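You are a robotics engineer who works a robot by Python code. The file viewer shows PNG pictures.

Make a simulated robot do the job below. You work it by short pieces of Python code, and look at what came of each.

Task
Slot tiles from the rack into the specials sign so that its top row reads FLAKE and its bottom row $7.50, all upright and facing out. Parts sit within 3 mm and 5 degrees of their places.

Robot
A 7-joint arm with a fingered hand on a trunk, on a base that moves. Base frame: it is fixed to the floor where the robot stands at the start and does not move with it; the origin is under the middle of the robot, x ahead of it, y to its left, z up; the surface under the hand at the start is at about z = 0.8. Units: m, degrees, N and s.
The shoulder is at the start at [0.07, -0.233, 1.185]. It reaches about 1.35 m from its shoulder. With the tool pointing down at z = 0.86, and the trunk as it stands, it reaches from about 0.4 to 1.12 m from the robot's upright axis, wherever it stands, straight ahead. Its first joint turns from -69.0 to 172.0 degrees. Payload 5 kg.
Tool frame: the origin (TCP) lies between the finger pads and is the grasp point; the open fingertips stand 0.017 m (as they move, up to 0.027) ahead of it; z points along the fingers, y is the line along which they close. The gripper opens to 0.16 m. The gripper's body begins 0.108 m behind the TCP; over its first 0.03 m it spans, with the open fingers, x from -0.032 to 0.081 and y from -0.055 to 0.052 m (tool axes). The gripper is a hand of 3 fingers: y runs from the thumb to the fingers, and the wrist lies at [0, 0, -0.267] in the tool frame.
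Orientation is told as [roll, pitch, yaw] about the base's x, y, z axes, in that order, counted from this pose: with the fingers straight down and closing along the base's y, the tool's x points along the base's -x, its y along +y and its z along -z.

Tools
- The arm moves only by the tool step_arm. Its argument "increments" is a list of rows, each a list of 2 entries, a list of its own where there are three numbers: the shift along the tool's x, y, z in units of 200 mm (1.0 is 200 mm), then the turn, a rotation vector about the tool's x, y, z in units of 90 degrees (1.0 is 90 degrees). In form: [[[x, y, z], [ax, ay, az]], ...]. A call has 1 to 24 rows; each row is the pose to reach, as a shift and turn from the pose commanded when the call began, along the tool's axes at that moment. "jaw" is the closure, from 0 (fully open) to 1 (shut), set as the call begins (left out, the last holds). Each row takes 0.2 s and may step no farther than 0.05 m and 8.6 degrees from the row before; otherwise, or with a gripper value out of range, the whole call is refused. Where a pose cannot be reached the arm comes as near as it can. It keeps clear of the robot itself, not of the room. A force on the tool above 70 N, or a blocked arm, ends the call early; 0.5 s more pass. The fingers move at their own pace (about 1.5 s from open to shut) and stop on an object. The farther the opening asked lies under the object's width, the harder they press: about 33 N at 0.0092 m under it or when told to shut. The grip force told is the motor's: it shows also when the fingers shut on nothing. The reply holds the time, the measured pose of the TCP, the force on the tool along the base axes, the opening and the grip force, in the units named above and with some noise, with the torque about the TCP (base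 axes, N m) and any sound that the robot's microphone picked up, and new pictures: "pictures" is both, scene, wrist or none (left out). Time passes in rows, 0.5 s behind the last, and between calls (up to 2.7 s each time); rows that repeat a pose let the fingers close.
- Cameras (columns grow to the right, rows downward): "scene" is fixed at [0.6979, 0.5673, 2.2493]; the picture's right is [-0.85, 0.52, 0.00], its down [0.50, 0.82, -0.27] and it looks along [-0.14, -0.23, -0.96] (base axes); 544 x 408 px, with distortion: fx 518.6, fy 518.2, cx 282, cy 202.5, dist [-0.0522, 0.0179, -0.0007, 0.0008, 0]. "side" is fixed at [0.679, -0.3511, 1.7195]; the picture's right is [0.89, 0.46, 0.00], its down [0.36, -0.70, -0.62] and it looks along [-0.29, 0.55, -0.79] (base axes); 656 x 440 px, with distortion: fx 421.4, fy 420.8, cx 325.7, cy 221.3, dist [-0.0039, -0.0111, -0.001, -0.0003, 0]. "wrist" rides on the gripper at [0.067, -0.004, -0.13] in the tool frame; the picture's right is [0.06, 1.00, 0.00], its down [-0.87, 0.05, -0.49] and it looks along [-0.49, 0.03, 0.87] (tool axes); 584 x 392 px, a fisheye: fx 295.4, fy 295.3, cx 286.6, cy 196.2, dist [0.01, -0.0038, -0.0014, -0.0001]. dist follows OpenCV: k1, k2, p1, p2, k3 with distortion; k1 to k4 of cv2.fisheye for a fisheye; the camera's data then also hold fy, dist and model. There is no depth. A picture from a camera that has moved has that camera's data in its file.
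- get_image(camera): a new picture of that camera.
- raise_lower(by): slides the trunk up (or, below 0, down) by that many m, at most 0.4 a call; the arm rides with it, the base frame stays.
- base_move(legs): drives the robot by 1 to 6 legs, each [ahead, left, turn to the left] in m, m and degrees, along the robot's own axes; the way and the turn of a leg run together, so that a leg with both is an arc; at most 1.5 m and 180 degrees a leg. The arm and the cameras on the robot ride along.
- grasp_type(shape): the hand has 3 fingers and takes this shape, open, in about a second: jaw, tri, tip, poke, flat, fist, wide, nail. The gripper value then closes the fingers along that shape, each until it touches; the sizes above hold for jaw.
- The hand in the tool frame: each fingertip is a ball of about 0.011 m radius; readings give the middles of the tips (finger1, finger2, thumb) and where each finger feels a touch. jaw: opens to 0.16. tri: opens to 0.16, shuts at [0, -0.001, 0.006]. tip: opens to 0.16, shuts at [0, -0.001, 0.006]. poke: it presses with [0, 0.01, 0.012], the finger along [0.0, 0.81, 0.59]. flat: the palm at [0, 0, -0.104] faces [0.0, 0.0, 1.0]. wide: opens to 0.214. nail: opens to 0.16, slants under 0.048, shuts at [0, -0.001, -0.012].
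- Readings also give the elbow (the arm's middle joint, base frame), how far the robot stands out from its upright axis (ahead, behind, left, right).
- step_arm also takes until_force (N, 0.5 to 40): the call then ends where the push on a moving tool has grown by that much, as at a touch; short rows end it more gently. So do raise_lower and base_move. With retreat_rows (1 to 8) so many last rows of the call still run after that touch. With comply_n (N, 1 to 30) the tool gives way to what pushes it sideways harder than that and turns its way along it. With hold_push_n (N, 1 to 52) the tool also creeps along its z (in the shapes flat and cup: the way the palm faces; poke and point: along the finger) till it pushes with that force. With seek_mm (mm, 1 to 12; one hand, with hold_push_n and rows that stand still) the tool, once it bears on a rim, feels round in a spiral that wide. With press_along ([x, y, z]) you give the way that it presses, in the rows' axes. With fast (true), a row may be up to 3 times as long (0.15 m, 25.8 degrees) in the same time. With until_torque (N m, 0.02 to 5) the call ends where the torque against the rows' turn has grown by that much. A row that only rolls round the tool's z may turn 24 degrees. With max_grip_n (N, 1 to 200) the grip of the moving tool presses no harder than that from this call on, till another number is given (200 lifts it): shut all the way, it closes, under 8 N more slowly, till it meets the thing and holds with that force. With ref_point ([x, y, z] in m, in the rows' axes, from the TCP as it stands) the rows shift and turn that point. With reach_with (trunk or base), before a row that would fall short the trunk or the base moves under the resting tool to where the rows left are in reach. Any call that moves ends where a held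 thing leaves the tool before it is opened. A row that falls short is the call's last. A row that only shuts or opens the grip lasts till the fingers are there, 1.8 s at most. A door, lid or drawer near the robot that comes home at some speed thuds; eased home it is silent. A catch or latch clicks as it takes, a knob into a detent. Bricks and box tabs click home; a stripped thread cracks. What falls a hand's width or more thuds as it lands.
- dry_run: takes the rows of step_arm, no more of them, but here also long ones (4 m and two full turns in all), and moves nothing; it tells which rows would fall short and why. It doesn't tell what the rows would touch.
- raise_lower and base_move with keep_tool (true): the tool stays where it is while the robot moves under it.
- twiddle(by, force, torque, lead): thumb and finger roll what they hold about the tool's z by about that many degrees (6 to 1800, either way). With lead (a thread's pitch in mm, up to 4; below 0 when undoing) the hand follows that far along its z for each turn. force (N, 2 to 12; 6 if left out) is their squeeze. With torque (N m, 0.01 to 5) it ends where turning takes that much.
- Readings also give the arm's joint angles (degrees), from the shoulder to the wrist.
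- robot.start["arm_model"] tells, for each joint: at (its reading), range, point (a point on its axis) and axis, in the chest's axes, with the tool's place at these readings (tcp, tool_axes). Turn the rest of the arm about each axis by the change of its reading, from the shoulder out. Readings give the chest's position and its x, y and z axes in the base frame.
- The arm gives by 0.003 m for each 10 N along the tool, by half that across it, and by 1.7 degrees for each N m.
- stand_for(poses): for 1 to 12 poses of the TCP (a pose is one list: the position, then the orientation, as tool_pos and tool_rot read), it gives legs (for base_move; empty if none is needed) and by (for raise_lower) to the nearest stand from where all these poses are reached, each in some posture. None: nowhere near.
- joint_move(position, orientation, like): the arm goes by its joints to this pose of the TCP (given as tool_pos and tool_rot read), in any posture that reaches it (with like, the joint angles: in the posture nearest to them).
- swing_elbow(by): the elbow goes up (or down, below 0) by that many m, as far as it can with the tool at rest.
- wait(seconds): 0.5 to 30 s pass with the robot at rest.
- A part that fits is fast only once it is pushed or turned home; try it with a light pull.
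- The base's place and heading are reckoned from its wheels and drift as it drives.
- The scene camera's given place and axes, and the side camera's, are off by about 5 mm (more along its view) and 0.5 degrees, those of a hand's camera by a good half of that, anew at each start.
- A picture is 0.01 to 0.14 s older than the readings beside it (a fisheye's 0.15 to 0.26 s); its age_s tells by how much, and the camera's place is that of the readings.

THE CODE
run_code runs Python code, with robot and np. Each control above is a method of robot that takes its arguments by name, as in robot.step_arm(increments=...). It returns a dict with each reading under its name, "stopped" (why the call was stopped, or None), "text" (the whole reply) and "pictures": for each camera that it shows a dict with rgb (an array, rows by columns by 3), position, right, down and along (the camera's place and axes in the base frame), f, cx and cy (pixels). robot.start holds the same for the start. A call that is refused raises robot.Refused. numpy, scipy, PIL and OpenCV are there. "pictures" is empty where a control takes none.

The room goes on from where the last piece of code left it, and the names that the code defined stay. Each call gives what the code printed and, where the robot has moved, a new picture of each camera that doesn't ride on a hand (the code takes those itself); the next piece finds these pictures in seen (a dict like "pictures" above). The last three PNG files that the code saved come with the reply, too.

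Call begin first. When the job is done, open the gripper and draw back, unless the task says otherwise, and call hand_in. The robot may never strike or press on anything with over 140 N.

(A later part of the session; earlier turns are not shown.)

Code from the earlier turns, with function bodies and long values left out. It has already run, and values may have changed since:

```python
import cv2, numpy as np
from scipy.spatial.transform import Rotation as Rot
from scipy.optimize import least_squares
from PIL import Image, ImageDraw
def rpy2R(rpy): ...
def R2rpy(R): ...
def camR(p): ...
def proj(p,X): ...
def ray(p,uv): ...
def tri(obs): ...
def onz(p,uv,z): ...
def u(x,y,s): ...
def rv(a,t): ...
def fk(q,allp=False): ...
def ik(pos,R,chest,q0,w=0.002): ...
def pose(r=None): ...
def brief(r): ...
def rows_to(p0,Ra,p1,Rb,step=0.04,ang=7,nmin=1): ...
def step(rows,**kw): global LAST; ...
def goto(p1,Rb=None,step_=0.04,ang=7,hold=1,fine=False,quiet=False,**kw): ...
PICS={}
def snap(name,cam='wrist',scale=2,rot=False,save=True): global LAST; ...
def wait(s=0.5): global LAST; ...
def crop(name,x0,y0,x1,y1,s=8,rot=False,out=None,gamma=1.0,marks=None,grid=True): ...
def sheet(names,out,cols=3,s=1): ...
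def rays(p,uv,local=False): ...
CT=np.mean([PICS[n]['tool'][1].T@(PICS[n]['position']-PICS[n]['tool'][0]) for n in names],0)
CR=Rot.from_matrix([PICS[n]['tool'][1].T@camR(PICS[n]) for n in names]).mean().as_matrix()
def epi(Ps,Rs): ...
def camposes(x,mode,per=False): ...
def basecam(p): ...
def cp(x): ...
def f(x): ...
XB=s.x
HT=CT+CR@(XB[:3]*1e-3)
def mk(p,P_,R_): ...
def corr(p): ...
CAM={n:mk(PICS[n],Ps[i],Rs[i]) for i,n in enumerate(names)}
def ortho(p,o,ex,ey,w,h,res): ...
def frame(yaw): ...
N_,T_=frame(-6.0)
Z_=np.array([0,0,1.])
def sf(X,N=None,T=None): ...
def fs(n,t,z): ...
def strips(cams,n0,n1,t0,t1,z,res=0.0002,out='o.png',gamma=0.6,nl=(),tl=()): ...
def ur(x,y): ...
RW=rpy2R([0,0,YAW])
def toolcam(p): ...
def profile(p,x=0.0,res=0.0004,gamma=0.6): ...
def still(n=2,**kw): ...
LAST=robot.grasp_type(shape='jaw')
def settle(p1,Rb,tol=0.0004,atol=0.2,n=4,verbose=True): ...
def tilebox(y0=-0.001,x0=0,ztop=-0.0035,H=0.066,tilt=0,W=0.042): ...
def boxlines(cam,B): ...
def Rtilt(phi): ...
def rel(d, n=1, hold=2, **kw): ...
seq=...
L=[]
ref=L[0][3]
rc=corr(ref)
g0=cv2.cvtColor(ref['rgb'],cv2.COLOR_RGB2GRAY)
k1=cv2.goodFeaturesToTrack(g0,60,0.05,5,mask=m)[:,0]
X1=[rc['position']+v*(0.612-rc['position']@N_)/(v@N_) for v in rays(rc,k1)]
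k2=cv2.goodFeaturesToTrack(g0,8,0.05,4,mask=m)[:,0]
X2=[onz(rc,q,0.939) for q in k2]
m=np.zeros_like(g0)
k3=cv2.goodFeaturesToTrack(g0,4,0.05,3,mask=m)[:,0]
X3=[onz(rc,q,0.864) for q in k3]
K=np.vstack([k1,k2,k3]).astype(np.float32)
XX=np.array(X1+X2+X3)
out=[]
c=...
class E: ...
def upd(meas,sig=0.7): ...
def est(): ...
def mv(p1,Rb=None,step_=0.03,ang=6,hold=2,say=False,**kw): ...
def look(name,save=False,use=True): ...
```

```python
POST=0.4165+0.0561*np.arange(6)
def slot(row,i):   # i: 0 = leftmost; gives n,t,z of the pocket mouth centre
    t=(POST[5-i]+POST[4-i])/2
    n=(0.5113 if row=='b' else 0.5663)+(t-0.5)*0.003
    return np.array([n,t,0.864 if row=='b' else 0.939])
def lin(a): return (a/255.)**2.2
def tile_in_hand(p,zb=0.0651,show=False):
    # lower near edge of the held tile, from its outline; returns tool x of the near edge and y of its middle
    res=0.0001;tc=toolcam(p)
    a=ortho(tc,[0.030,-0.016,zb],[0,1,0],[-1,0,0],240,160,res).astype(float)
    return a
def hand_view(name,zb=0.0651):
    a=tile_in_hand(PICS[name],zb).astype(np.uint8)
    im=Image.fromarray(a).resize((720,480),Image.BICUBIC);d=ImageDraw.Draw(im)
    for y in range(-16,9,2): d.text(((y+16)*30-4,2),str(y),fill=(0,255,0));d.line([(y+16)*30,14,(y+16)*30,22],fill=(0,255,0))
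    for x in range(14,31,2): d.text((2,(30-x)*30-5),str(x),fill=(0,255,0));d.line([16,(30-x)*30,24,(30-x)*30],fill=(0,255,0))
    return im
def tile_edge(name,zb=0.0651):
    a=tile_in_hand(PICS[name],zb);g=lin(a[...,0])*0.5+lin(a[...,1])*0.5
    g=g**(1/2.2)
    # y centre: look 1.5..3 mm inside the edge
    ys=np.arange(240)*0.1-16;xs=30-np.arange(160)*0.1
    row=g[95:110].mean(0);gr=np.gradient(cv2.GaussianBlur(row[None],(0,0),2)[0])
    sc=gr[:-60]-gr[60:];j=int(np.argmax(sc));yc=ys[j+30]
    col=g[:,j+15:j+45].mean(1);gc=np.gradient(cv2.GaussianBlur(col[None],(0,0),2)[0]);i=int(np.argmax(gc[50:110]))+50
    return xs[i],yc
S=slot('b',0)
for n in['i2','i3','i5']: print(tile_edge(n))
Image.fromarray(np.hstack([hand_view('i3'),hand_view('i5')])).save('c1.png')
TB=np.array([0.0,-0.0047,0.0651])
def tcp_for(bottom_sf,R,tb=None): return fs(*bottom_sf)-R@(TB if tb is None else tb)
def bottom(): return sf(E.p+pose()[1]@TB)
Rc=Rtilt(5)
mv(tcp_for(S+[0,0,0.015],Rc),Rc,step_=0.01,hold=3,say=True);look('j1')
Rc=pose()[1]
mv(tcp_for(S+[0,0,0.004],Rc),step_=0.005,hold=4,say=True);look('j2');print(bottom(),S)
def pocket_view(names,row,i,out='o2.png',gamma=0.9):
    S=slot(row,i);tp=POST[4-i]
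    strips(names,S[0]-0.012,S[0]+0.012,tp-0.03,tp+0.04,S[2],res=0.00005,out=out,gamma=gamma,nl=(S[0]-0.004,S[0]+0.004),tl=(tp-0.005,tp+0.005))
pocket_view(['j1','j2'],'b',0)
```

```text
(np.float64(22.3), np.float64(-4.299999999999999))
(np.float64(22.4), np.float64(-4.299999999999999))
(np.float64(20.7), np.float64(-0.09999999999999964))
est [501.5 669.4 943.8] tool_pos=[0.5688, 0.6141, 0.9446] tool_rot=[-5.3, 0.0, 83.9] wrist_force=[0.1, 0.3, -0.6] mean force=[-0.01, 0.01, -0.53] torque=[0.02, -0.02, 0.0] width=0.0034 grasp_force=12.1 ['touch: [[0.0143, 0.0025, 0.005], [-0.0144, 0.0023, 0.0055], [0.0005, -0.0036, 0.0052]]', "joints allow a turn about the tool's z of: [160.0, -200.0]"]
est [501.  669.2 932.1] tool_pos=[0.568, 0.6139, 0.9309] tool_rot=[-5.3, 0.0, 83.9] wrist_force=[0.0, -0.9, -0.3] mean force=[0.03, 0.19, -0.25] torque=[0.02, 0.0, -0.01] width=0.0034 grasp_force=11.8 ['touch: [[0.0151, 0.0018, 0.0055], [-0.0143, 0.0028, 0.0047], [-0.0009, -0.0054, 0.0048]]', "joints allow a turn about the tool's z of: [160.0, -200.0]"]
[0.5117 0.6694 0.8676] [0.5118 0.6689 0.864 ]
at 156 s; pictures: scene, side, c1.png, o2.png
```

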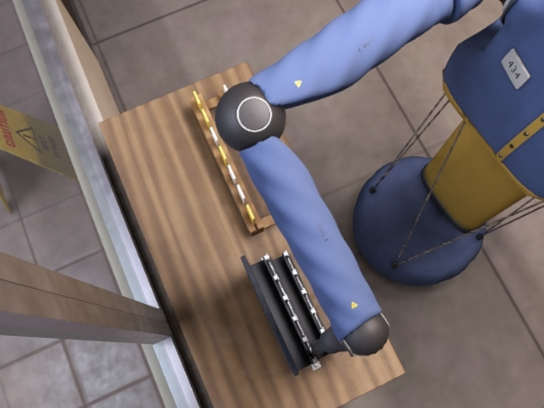

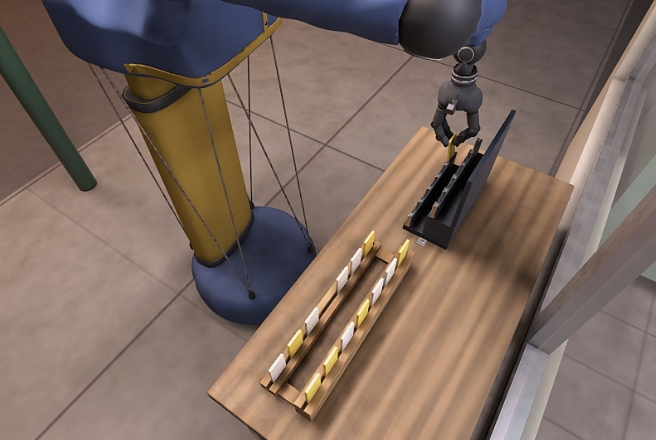

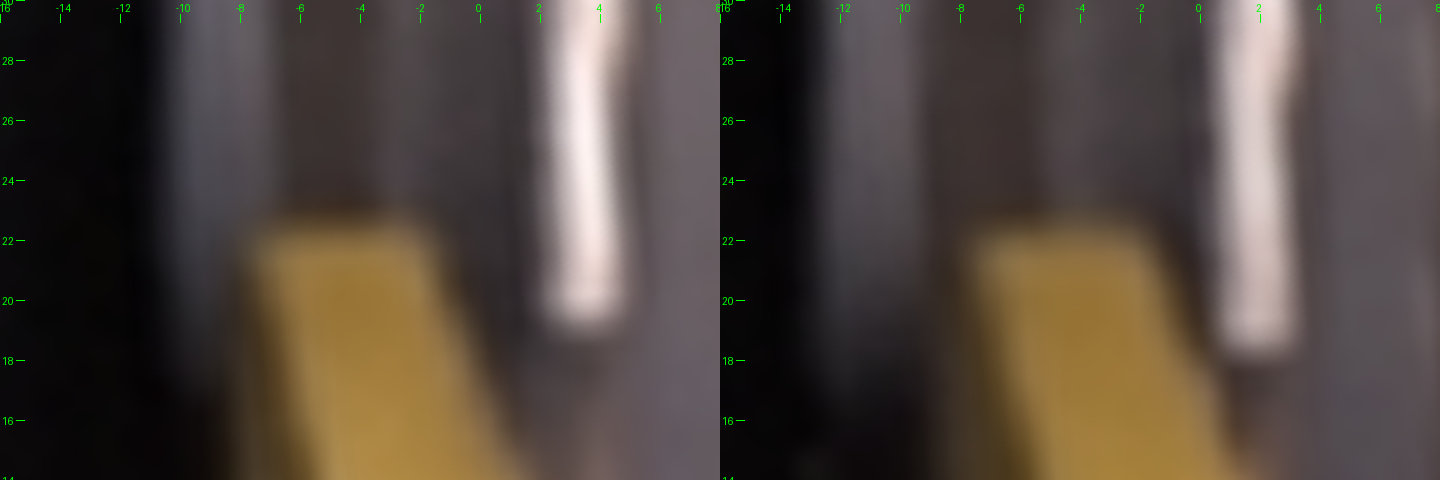

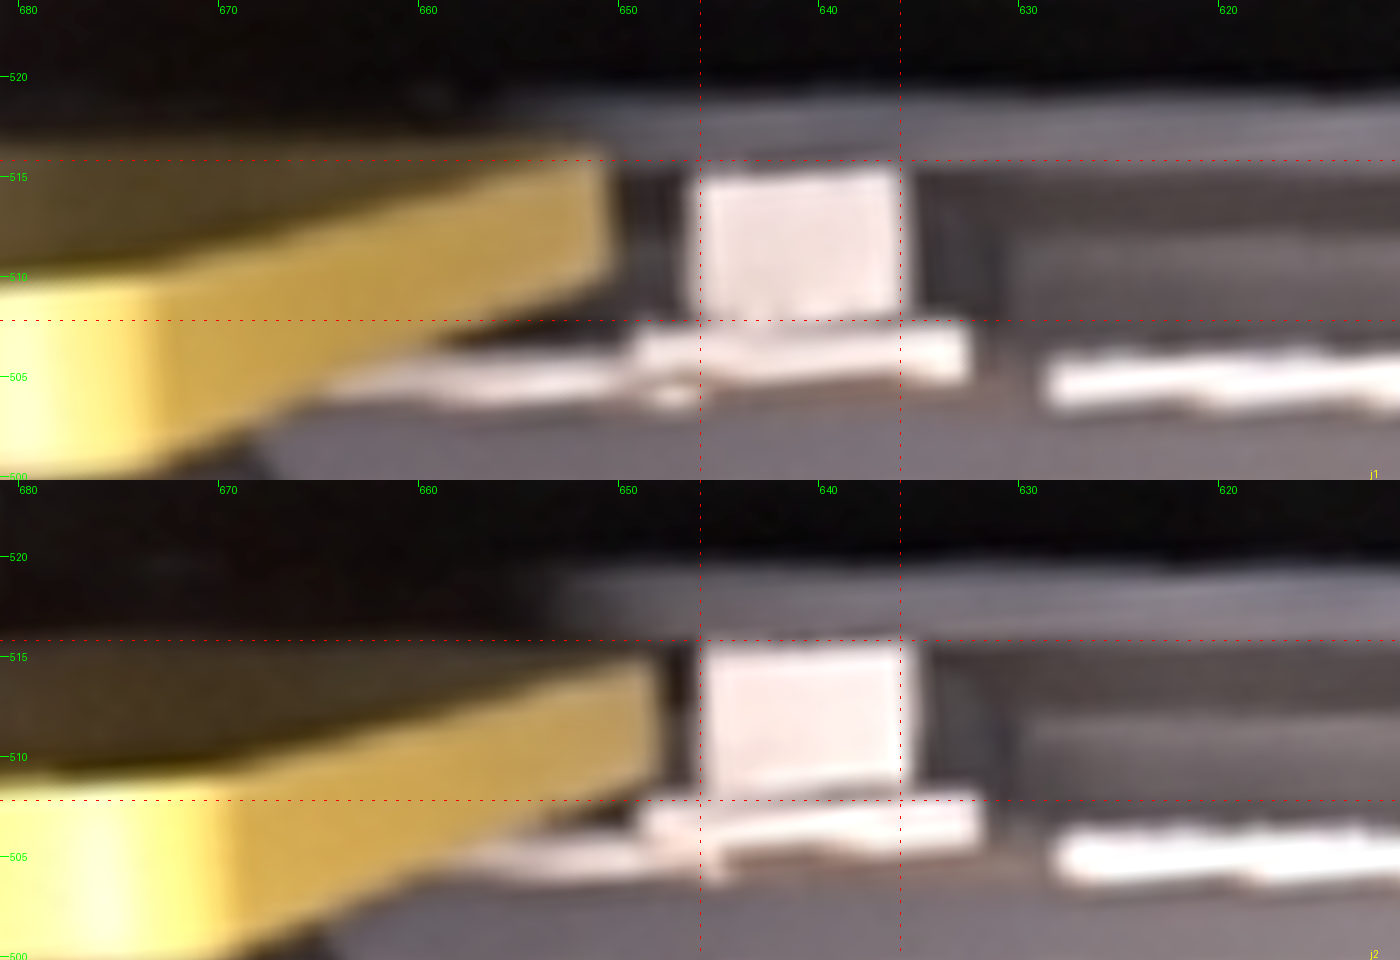

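```python
r=mv(E.p+fs(0,-0.0002,-0.0066),step_=0.0007,hold=3,until_force=2.5,say=True);print(bottom())
if not r['stopped']:
    r=mv(E.p+fs(0.0008,0,-0.010),step_=0.001,hold=3,until_force=2.5,say=True);print(bottom())
look('j3',save=True);pocket_view(['j2','j3'],'b',0)
```

```text
est [501.1 669.  925.3] tool_pos=[0.5685, 0.6118, 0.9251] tool_rot=[-5.3, -0.1, 83.9] wrist_force=[0.8, -1.0, -0.2] mean force=[-0.01, 0.54, 0.15] torque=[0.01, 0.0, 0.0] width=0.0034 grasp_force=12.2 ['touch: [[0.0144, 0.0026, 0.005], [-0.0158, 0.0025, 0.0056], [0.0004, -0.0042, 0.0055]]', "joints allow a turn about the tool's z of: [160.0, -200.0]"]
[0.5118 0.6691 0.8609]
est [501.5 669.2 917.8] tool_pos=[0.5687, 0.6131, 0.9178] tool_rot=[-5.3, 0.0, 83.9] wrist_force=[0.2, 0.4, -0.8] torque=[-0.01, -0.02, 0.01] width=0.0035 grasp_force=12.4 stopped=stopped in row 12: the force on the tool changed by as much as was asked; the commanded pose now lies on the row's line, as far along as the tool got ['touch: [[0.0155, 0.0024, 0.0043], [-0.0154, 0.0021, 0.0046], [-0.0002, -0.0044, 0.0048]]', "joints allow a turn about the tool's z of: [170.0, -200.0]", "stopped in row 12: the force on the tool changed by as much as was asked; the commanded pose now lies on the row's line, as far along as the tool got"]
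[0.5122 0.6692 0.8534]
at 162 s; pictures: scene, side, j3.png, o2.png
```

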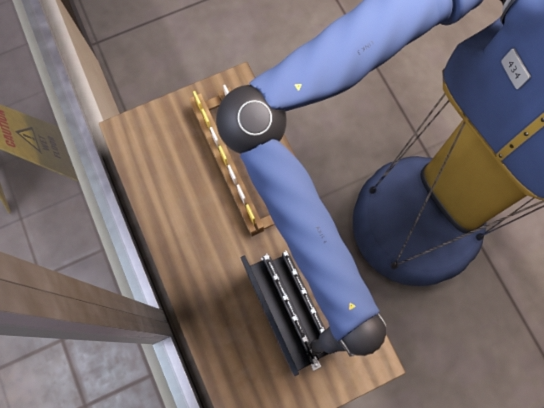

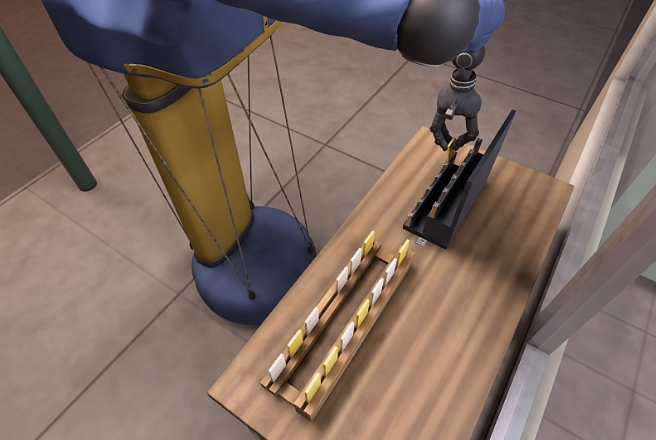

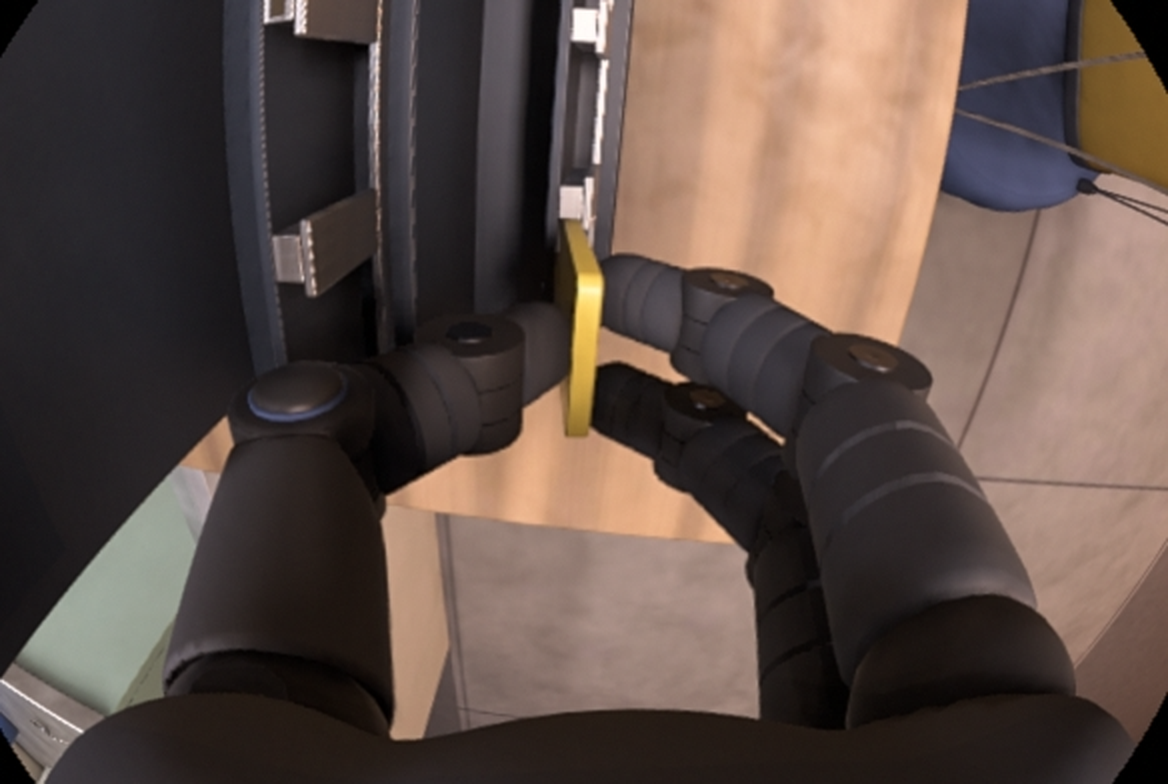

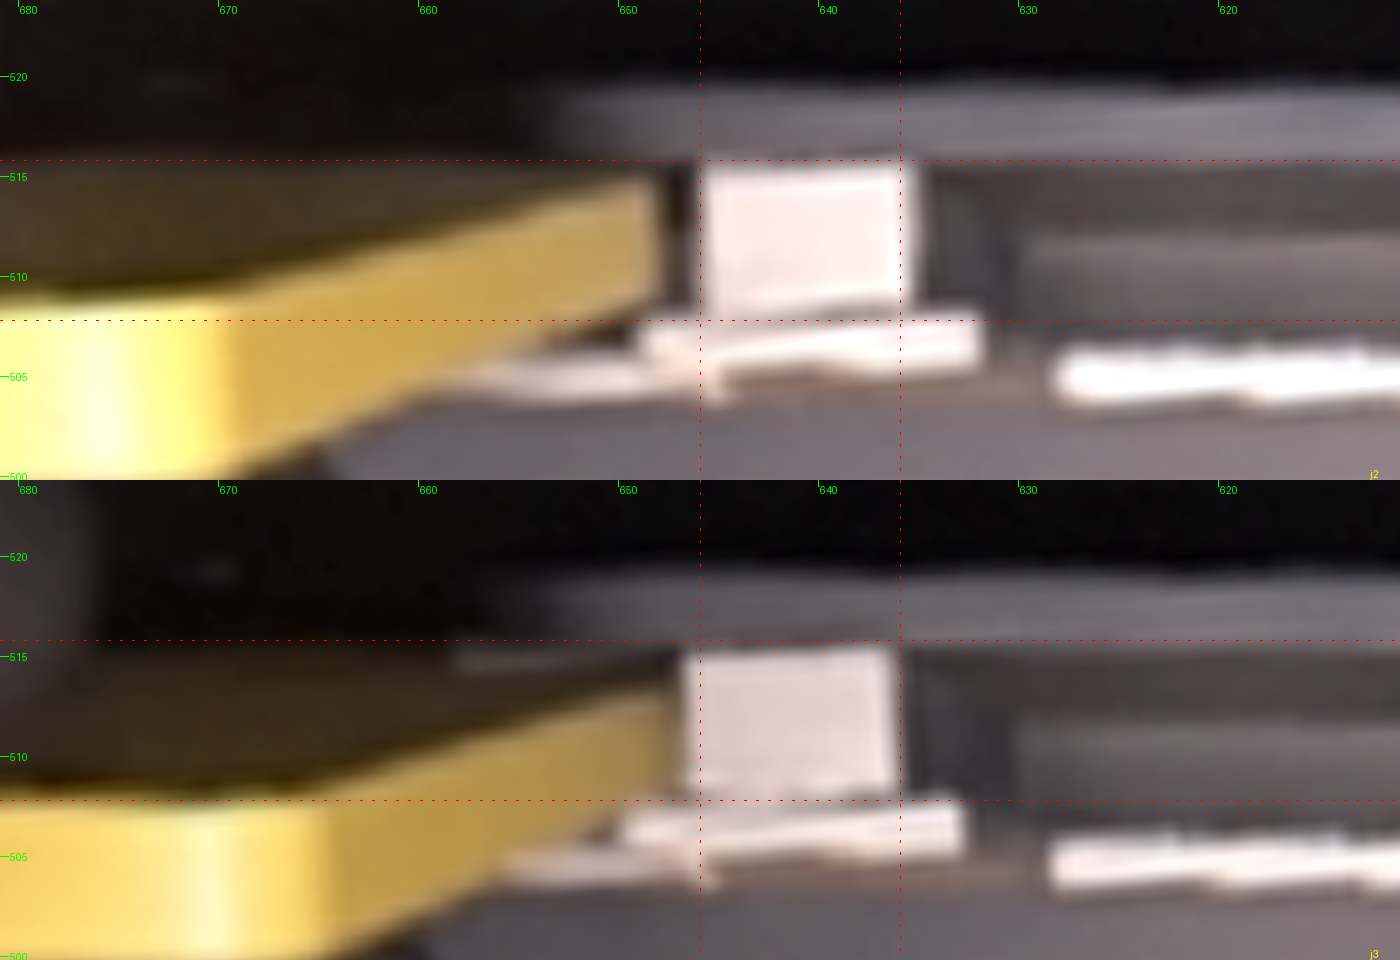

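```python
r=still(5,jaw=0.90);brief(r)
look('j4',save=True);q=snap('j4s',cam='side',save=False)
crop(q,400,90,500,230,7,out='c2.png',gamma=0.7);
```

```text
tool_pos=[0.5688, 0.6132, 0.9175] tool_rot=[-5.3, 0.0, 83.9] wrist_force=[-0.4, -0.2, -0.5] mean force=[0.19, 0.07, 0.03] torque=[0.01, 0.02, -0.01] width=0.0178 grasp_force=0.0 ["joints allow a turn about the tool's z of: [170.0, -200.0]"]
at 163 s; pictures: scene, side, j4.png, c2.png
```

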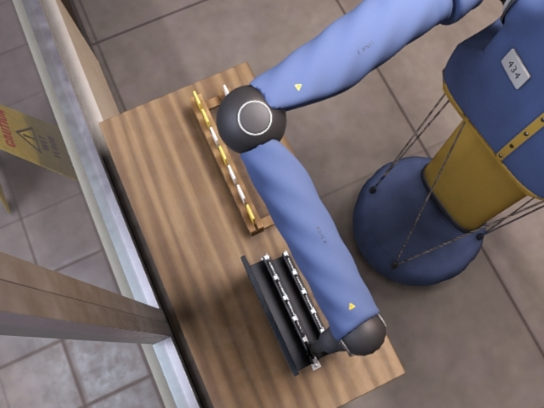

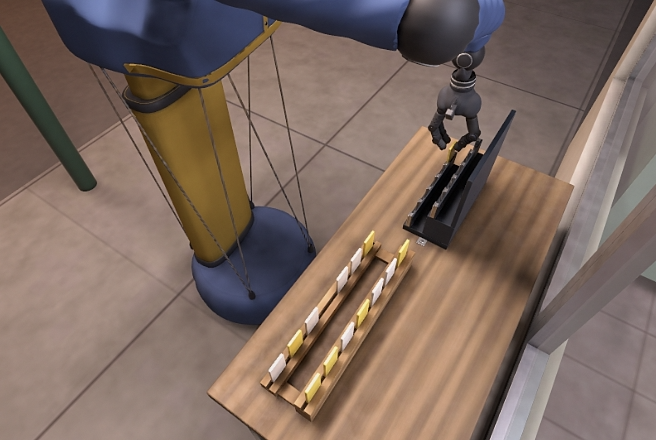

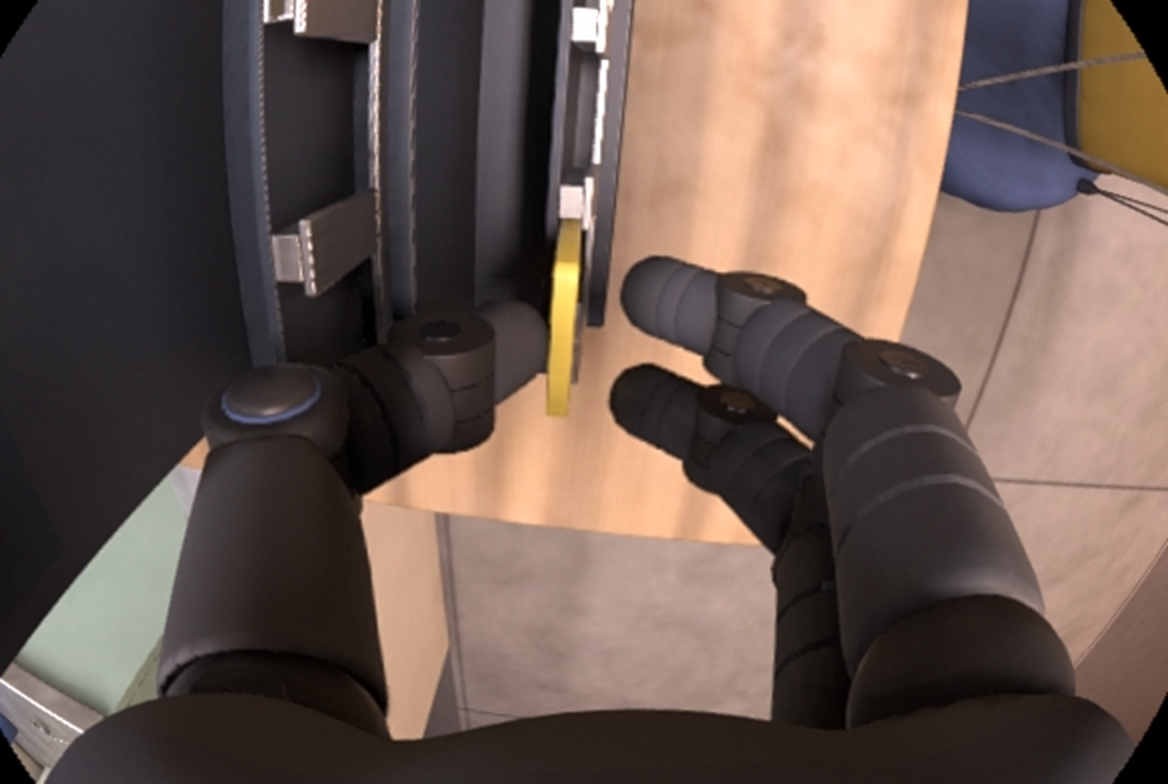

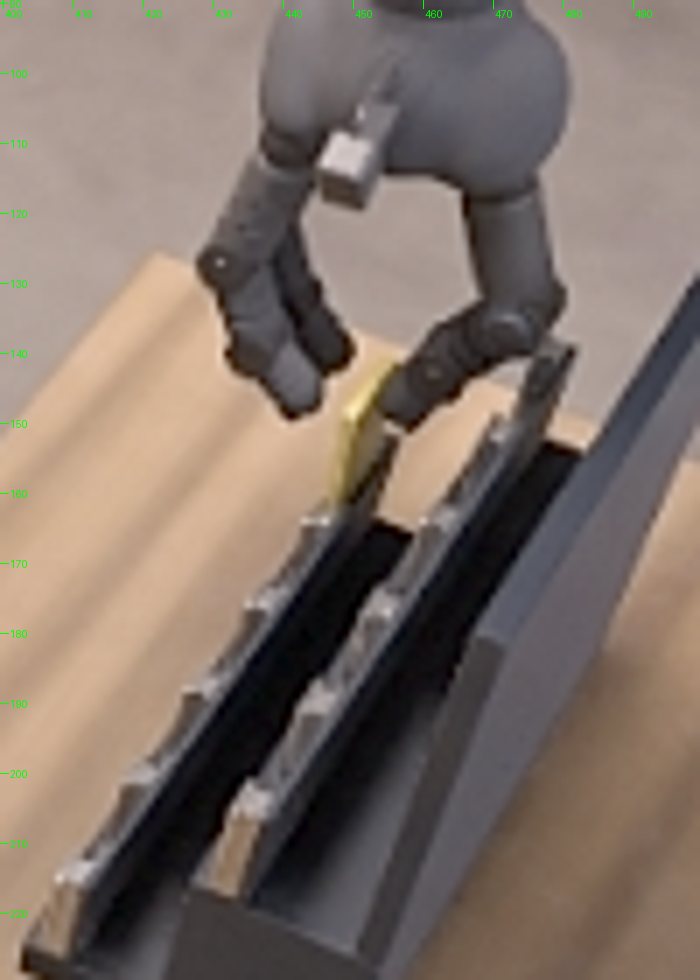

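```python
r=mv(E.p+fs(0.005,0,0.008),step_=0.002,hold=3,until_force=4,say=True)
look('j5',save=True)
r=mv(E.p+fs(0.0,0,0.02),step_=0.005,hold=3,until_force=4,say=True)
look('j6',save=True);q=snap('j6s',cam='side',save=False)
crop(q,400,90,500,230,7,out='c2.png',gamma=0.7);
```

```text
est [506.9 669.3 925.6] tool_pos=[0.5742, 0.6121, 0.9252] tool_rot=[-5.3, 0.0, 83.9] wrist_force=[-0.6, -0.5, 0.0] mean force=[-0.06, 0.29, 0.12] torque=[0.0, -0.01, 0.02] width=0.0178 grasp_force=0.0 ["joints allow a turn about the tool's z of: [170.0, -200.0]"]
est [507.2 669.5 945.3] tool_pos=[0.575, 0.614, 0.9448] tool_rot=[-5.3, 0.0, 83.9] wrist_force=[0.8, 0.6, 0.3] mean force=[0.28, -0.35, 0.09] torque=[0.01, 0.01, -0.03] width=0.0178 grasp_force=0.0 ["joints allow a turn about the tool's z of: [160.0, -200.0]"]
at 167 s; pictures: scene, side, j5.png, j6.png, c2.png
```

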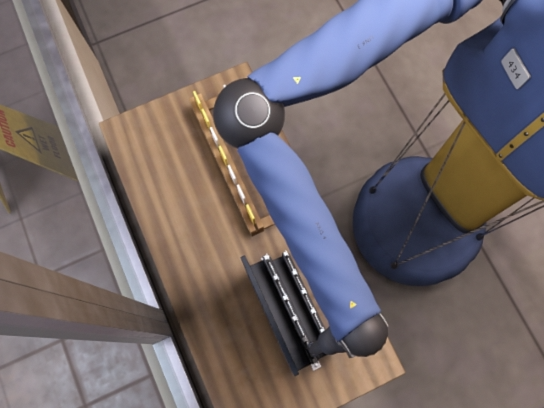

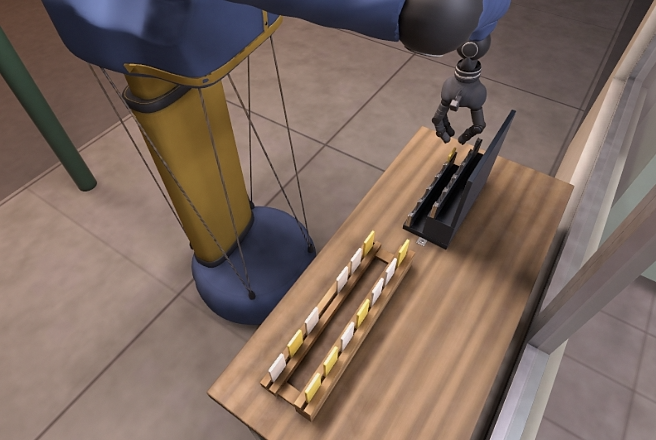

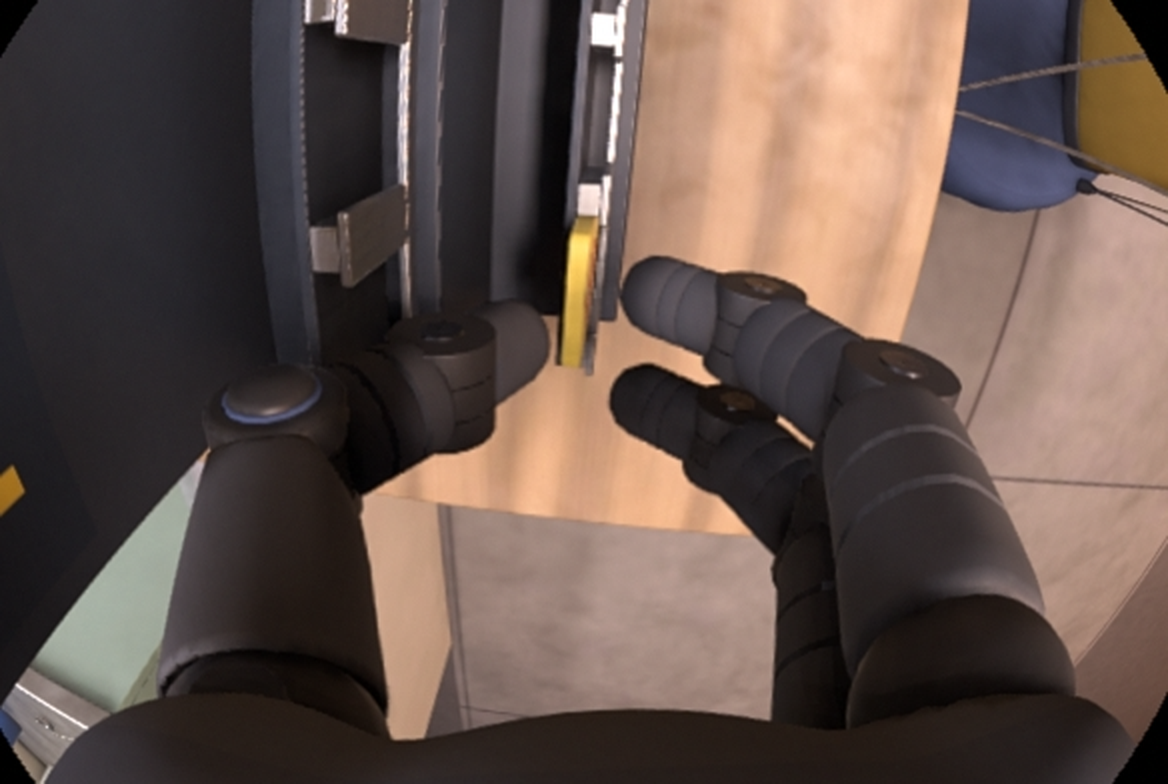

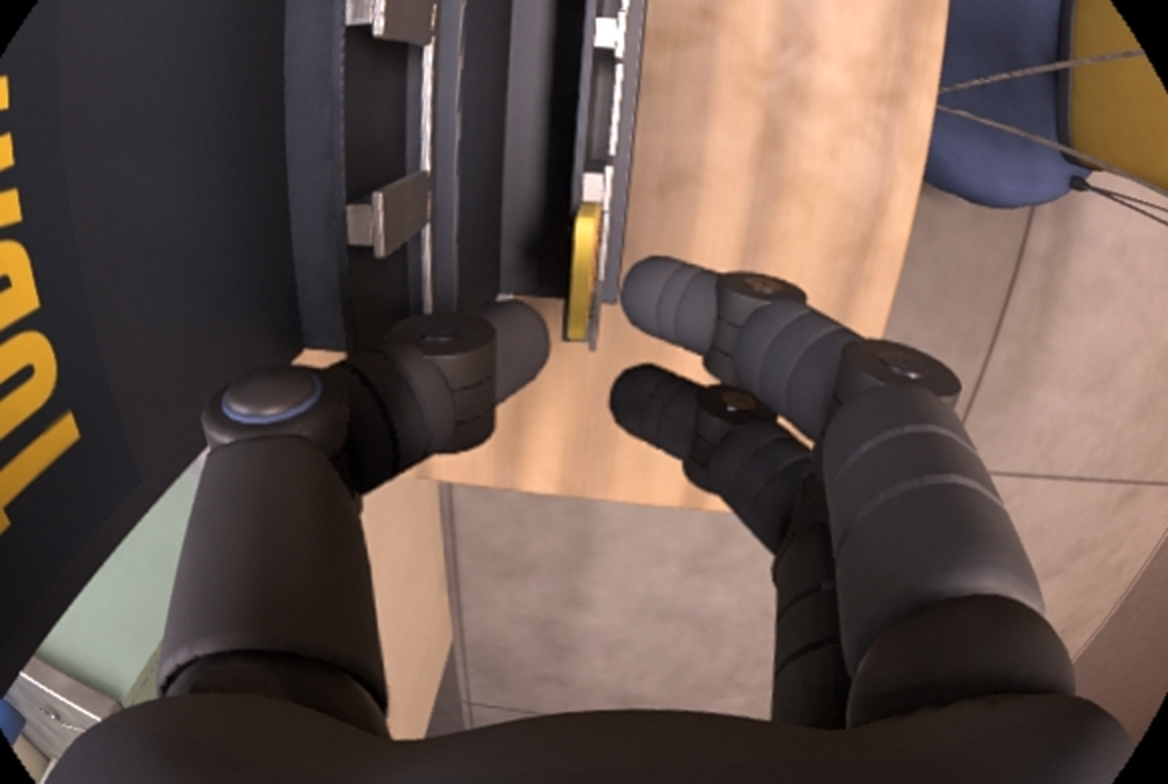

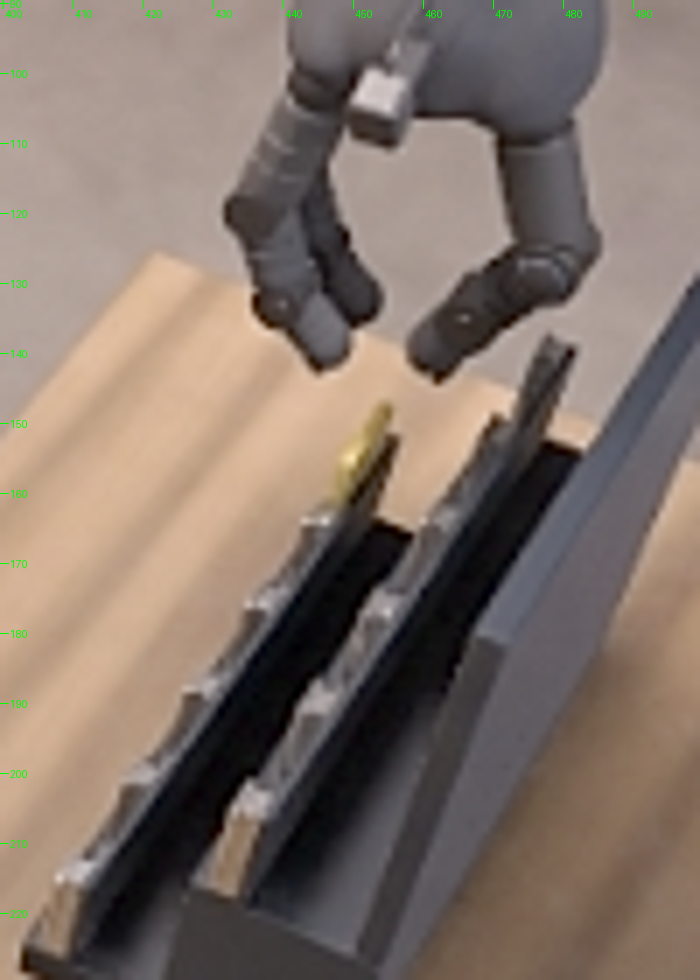

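```python
mv(fs(0.48,0.66,1.02),RW,say=True)
RF=rpy2R([0,-22,-6.2])
mv(fs(0.47,0.66,1.0),rpy2R([0,0,-6.2]),say=True,jaw=0.3)
mv(fs(0.485,0.66,0.94),RF,hold=4,say=True);print(LAST['joint angles'])
look('k1');snap('k1',rot=True)
def front(names,n,t0,t1,z0,z1,res=0.0002,out='f.png',gamma=0.7,zl=(),tl=()):
    w=int((t1-t0)/res);h=int((z1-z0)/res);ims=[]
    for nm in names:
        a=ortho(CAM[nm],fs(n,t1,z1),-T_,-Z_,w,h,res);a=((a/255.)**gamma*255).astype(np.uint8)
        im=Image.fromarray(a);d=ImageDraw.Draw(im)
        for t in np.arange(np.ceil(t0*100)/100,t1,0.01):
            x=(t1-t)/res;d.line([x,0,x,6],fill=(0,255,0));d.text((x+2,4),f'{t*1000:.0f}',fill=(0,255,0))
        for z in np.arange(np.ceil(z0*100)/100,z1,0.01):
            y=(z1-z)/res;d.line([0,y,8,y],fill=(0,255,0));d.text((10,y-5),f'{z*1000:.0f}',fill=(0,255,0))
        for z in zl:
            y=(z1-z)/res
            for x in range(0,w,12): d.line([x,y,x+2,y],fill=(255,0,0))
        for t in tl:
            x=(t1-t)/res
            for y in range(0,h,12): d.line([x,y,x,y+2],fill=(255,0,0))
        ims.append(np.array(im))
    Image.fromarray(np.vstack(ims)).save(out)
front(['k1'],0.508,0.56,0.72,0.80,0.92,res=0.00013)
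```

```text
est [ 479.5  658.8 1019.5] tool_pos=[0.5455, 0.6045, 1.0193] tool_rot=[0.1, 0.0, 83.9] wrist_force=[0.7, -0.2, 0.2] mean force=[-0.43, -0.29, 0.65] torque=[0.04, 0.03, -0.01] width=0.0178 grasp_force=0.2 ["joints allow a turn about the tool's z of: [160.0, -200.0]"]
est [468.9 661.2 999.6] tool_pos=[0.5354, 0.6086, 0.9996] tool_rot=[0.0, 0.3, -6.3] wrist_force=[0.3, -0.7, 0.0] mean force=[-0.18, 0.16, 0.02] torque=[0.01, 0.05, -0.03] width=0.1088 grasp_force=0.1 ["joints allow a turn about the tool's z of: [70.0, -290.0]"]
est [487.2 659.3 941. ] tool_pos=[0.5541, 0.6045, 0.9414] tool_rot=[-0.1, -22.4, -6.2] wrist_force=[0.1, 0.3, -0.5] mean force=[0.43, 0.06, -0.15] torque=[-0.01, 0.03, 0.01] width=0.1088 grasp_force=0.0 ["joints allow a turn about the tool's z of: [60.0, -300.0]"]
[93.2, -4.5, -118.1, 103.4, -71.2, -23.6, 115.4]
at 174 s; pictures: scene, side, k1.png, f.png
```

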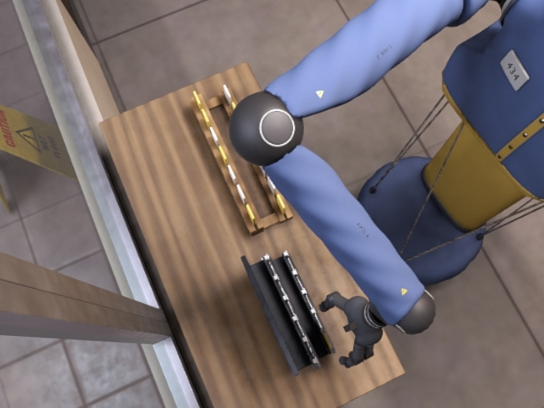

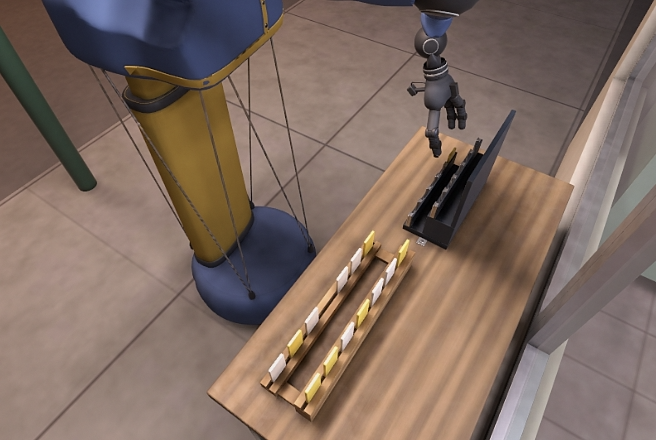

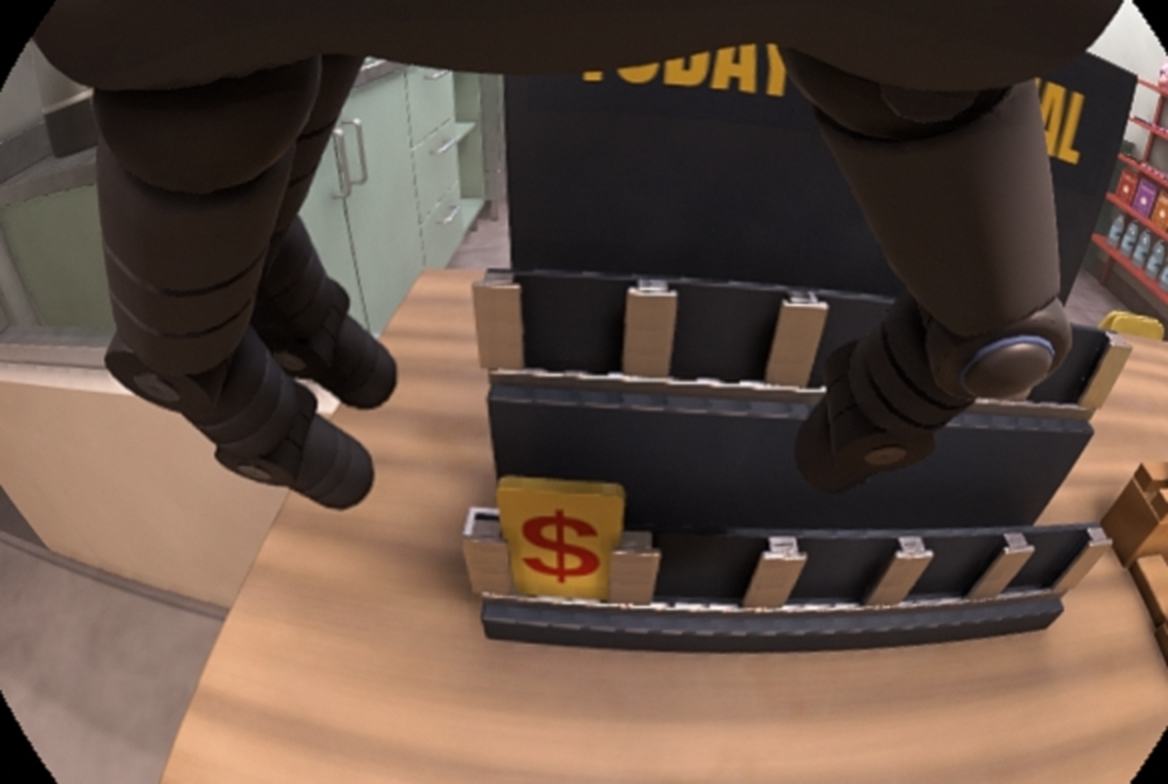

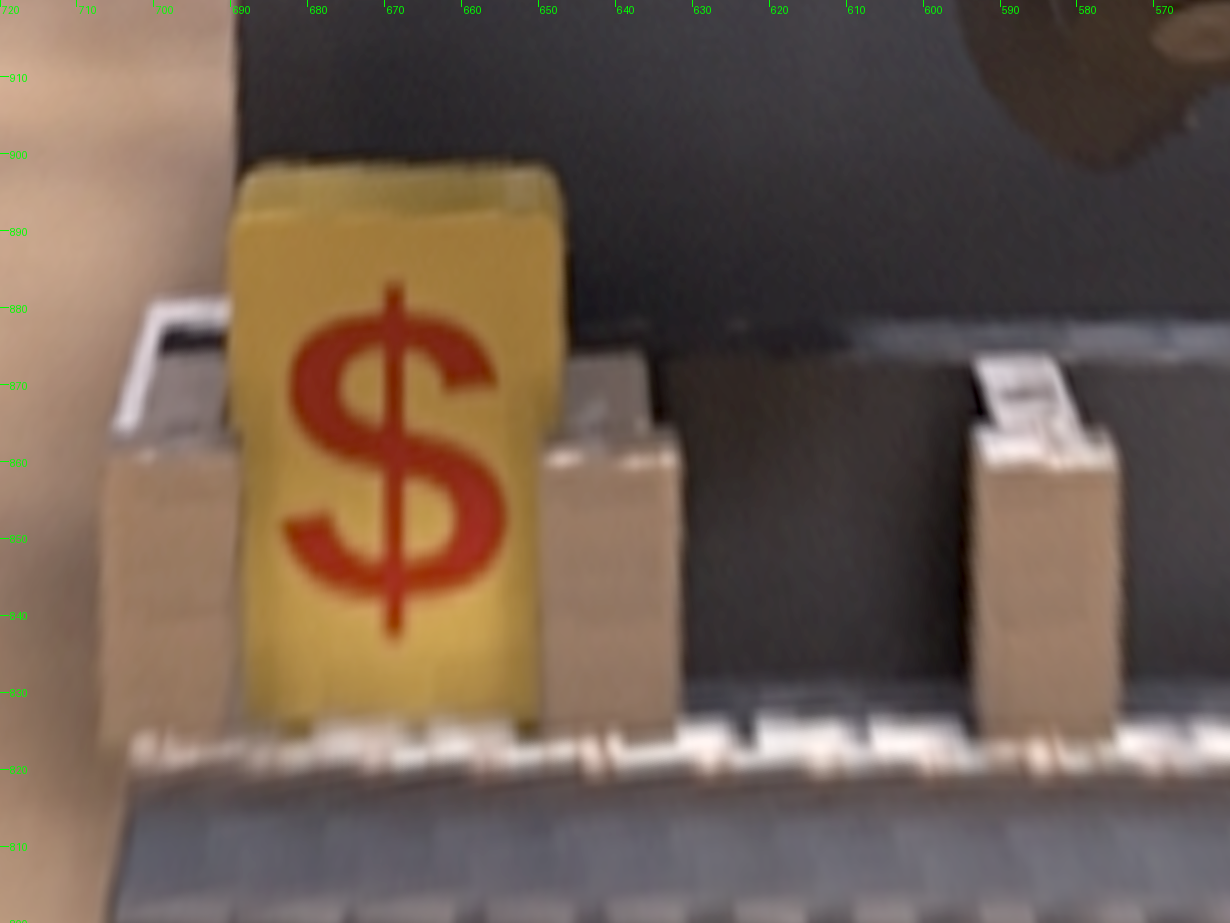

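```python
RACK={'0':('B',0.283),'E':('B',0.221),'.':('B',0.097),'F':('B',0.035),'7':('B',-0.089),'5':('F',0.283),'K':('F',0.221),'A':('F',0.035),'L':('F',-0.089)}
def rackpos(ch):
    row,t=RACK[ch]
    return np.array([(0.5493 if row=='B' else 0.4596)+(t-0.1)*0.003,t+0.0002,0.9148 if row=='B' else 0.880])
def hover_pick(ch):
    X=rackpos(ch);g=X+[-0.0012,0,-0.0035]
    mv(fs(g[0],g[1],1.02),RW,hold=1,jaw=0.82)
    mv(fs(*(g+[0,0,0.045])),RW,hold=3)
    look('r1')
    mv(fs(*(g+[0,0,0.025])),hold=4)
    look('r2')
    print('hover',est().round(1),LAST['tool_rot'],LAST['joint angles'])
    strips(['r1','r2'],X[0]-0.012,X[0]+0.012,X[1]-0.045,X[1]+0.045,X[2],res=0.0001,out='rack.png',gamma=1.3,nl=(X[0]-0.003,X[0]+0.003),tl=(X[1]-0.022,X[1]+0.022))
def grab(ch,dn=0,dt=0,force=12):
    X=rackpos(ch);g=X+[-0.0012+dn,dt,-0.0035]
    r=mv(fs(*(g+[0,0,0.008])),step_=0.005,hold=2,until_force=4)
    if r['stopped']: return False
    r=mv(fs(*g),step_=0.004,hold=2,until_force=4)
    if r['stopped']: return False
    print('grip at',est().round(1))
    r=still(4,jaw=1.0,max_grip_n=force);brief(r)
    if 'touch' not in r or len(r['touch'])<3 : print('no three touches');return False
    r=mv(E.p+[0,0,0.03],step_=0.005,hold=0,until_force=8)
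    if r['stopped']: return False
    r=mv(fs(g[0],g[1],1.02),step_=0.02,hold=1)
    return not r['stopped']
mv(fs(0.47,0.62,1.03),rpy2R([0,0,-6.2]),hold=0)
mv(fs(0.47,0.45,1.03),RW,hold=0,jaw=0.82)
mv(fs(0.50,0.25,1.03),RW,hold=0)
hover_pick('7');snap('r2s');
```

```text
hover [548.1 -89.1 936.4] [-0.1, 0.2, 83.8] [100.5, 70.6, -125.1, 104.8, -64.8, -3.2, -50.6]
at 186 s; pictures: scene, side, rack.png, r2s.png
```

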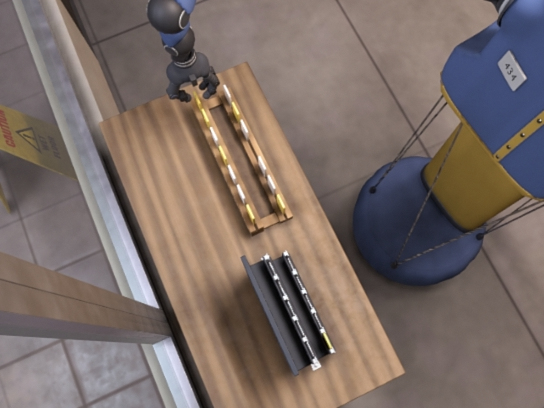

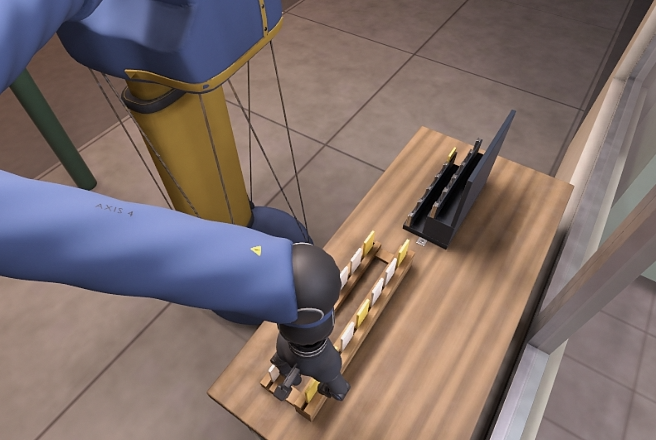

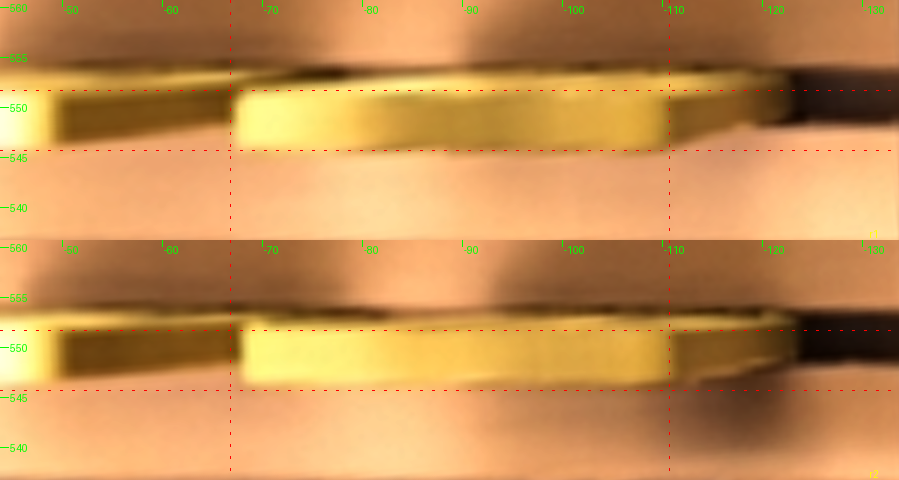

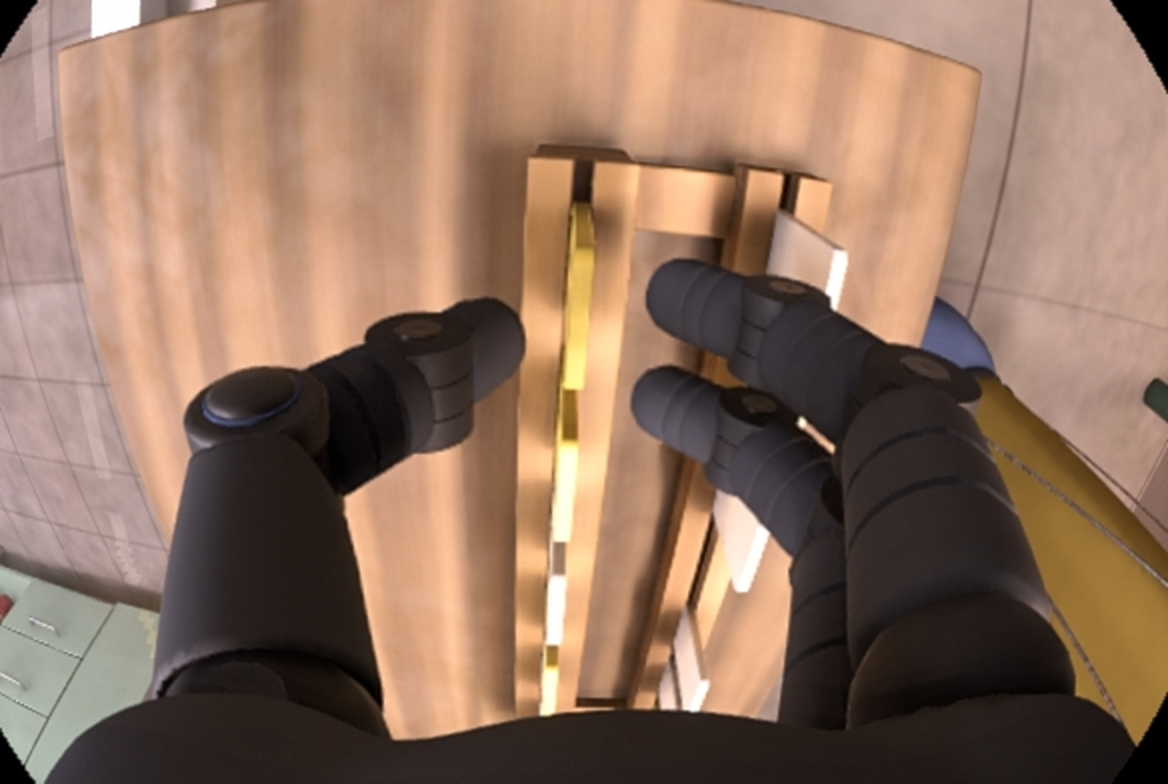

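```python
def carry(row,i,phi):
    global TB
    TB=np.array([0.0,-0.0045,0.0651])
    S=slot(row,i);Rc=Rtilt(phi)
    zt=1.02 if row=='b' else 1.05
    if row=='b':
        mv(fs(0.50,0.33,zt),hold=0)
        mv(fs(0.50,S[1],zt),Rc,hold=0)
        mv(tcp_for(S+[0.012,0,0.025],Rc),Rc,hold=3)
    else:
        mv(fs(0.51,0.33,zt),Rc,hold=0)
        mv(fs(0.51,S[1],zt),Rc,hold=0)
        mv(tcp_for(S+[-0.02,0,0.025],Rc),Rc,hold=3)
    wait(4);look('m1');wait(3);look('m2',use=False)
    e1,e2=tile_edge('m1'),tile_edge('m2');print('edge',np.round(e1,2),np.round(e2,2),LAST['tool_rot'],LAST['touch'])
    Image.fromarray(np.hstack([hand_view('m1'),hand_view('m2')])).resize((960,320)).save('hand.png')
    return e2
def setTB(e):
    global TB
    TB=np.array([(e[0]-22.0)*1e-3,e[1]*1e-3,0.0651])
def approach(row,i,h=0.004,tilt=None):
    S=slot(row,i);Rc=pose()[1]
    mv(tcp_for(S+[0,0,0.014],Rc),step_=0.008,hold=3,until_force=4);look('j1')
    mv(tcp_for(S+[0,0,h],Rc),step_=0.004,hold=5,until_force=3);look('j2')
    print('bottom-slot',((bottom()-S)*1000).round(2),LAST['mean force'])
    pocket_view(['j1','j2'],row,i)
ok=grab('7',dn=0.0003,dt=-0.0005,force=8);print(ok)
if ok:
    e=carry('b',1,3.5)
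```

```text
grip at [547.1 -89.5 911.5]
tool_pos=[0.5324, -0.1464, 0.912] tool_rot=[-0.1, 0.3, 83.8] wrist_force=[0.3, 0.9, -0.5] mean force=[0.06, -0.09, 0.16] torque=[0.01, -0.01, -0.01] width=0.0018 grasp_force=8.2 ['touch: [[0.0147, 0.0029, 0.0057], [-0.0139, 0.0038, 0.0047], [-0.0001, -0.0021, 0.0049]]', "joints allow a turn about the tool's z of: [220.0, -120.0]"]
True
edge [21.6 -2.9] [21.6 -2.9] [-3.5, 0.3, 83.7] [[0.0156, 0.0033, 0.0054], [-0.015, 0.0043, 0.0052], [-0.0002, -0.002, 0.005]]
at 209 s; pictures: scene, side, hand.png
```

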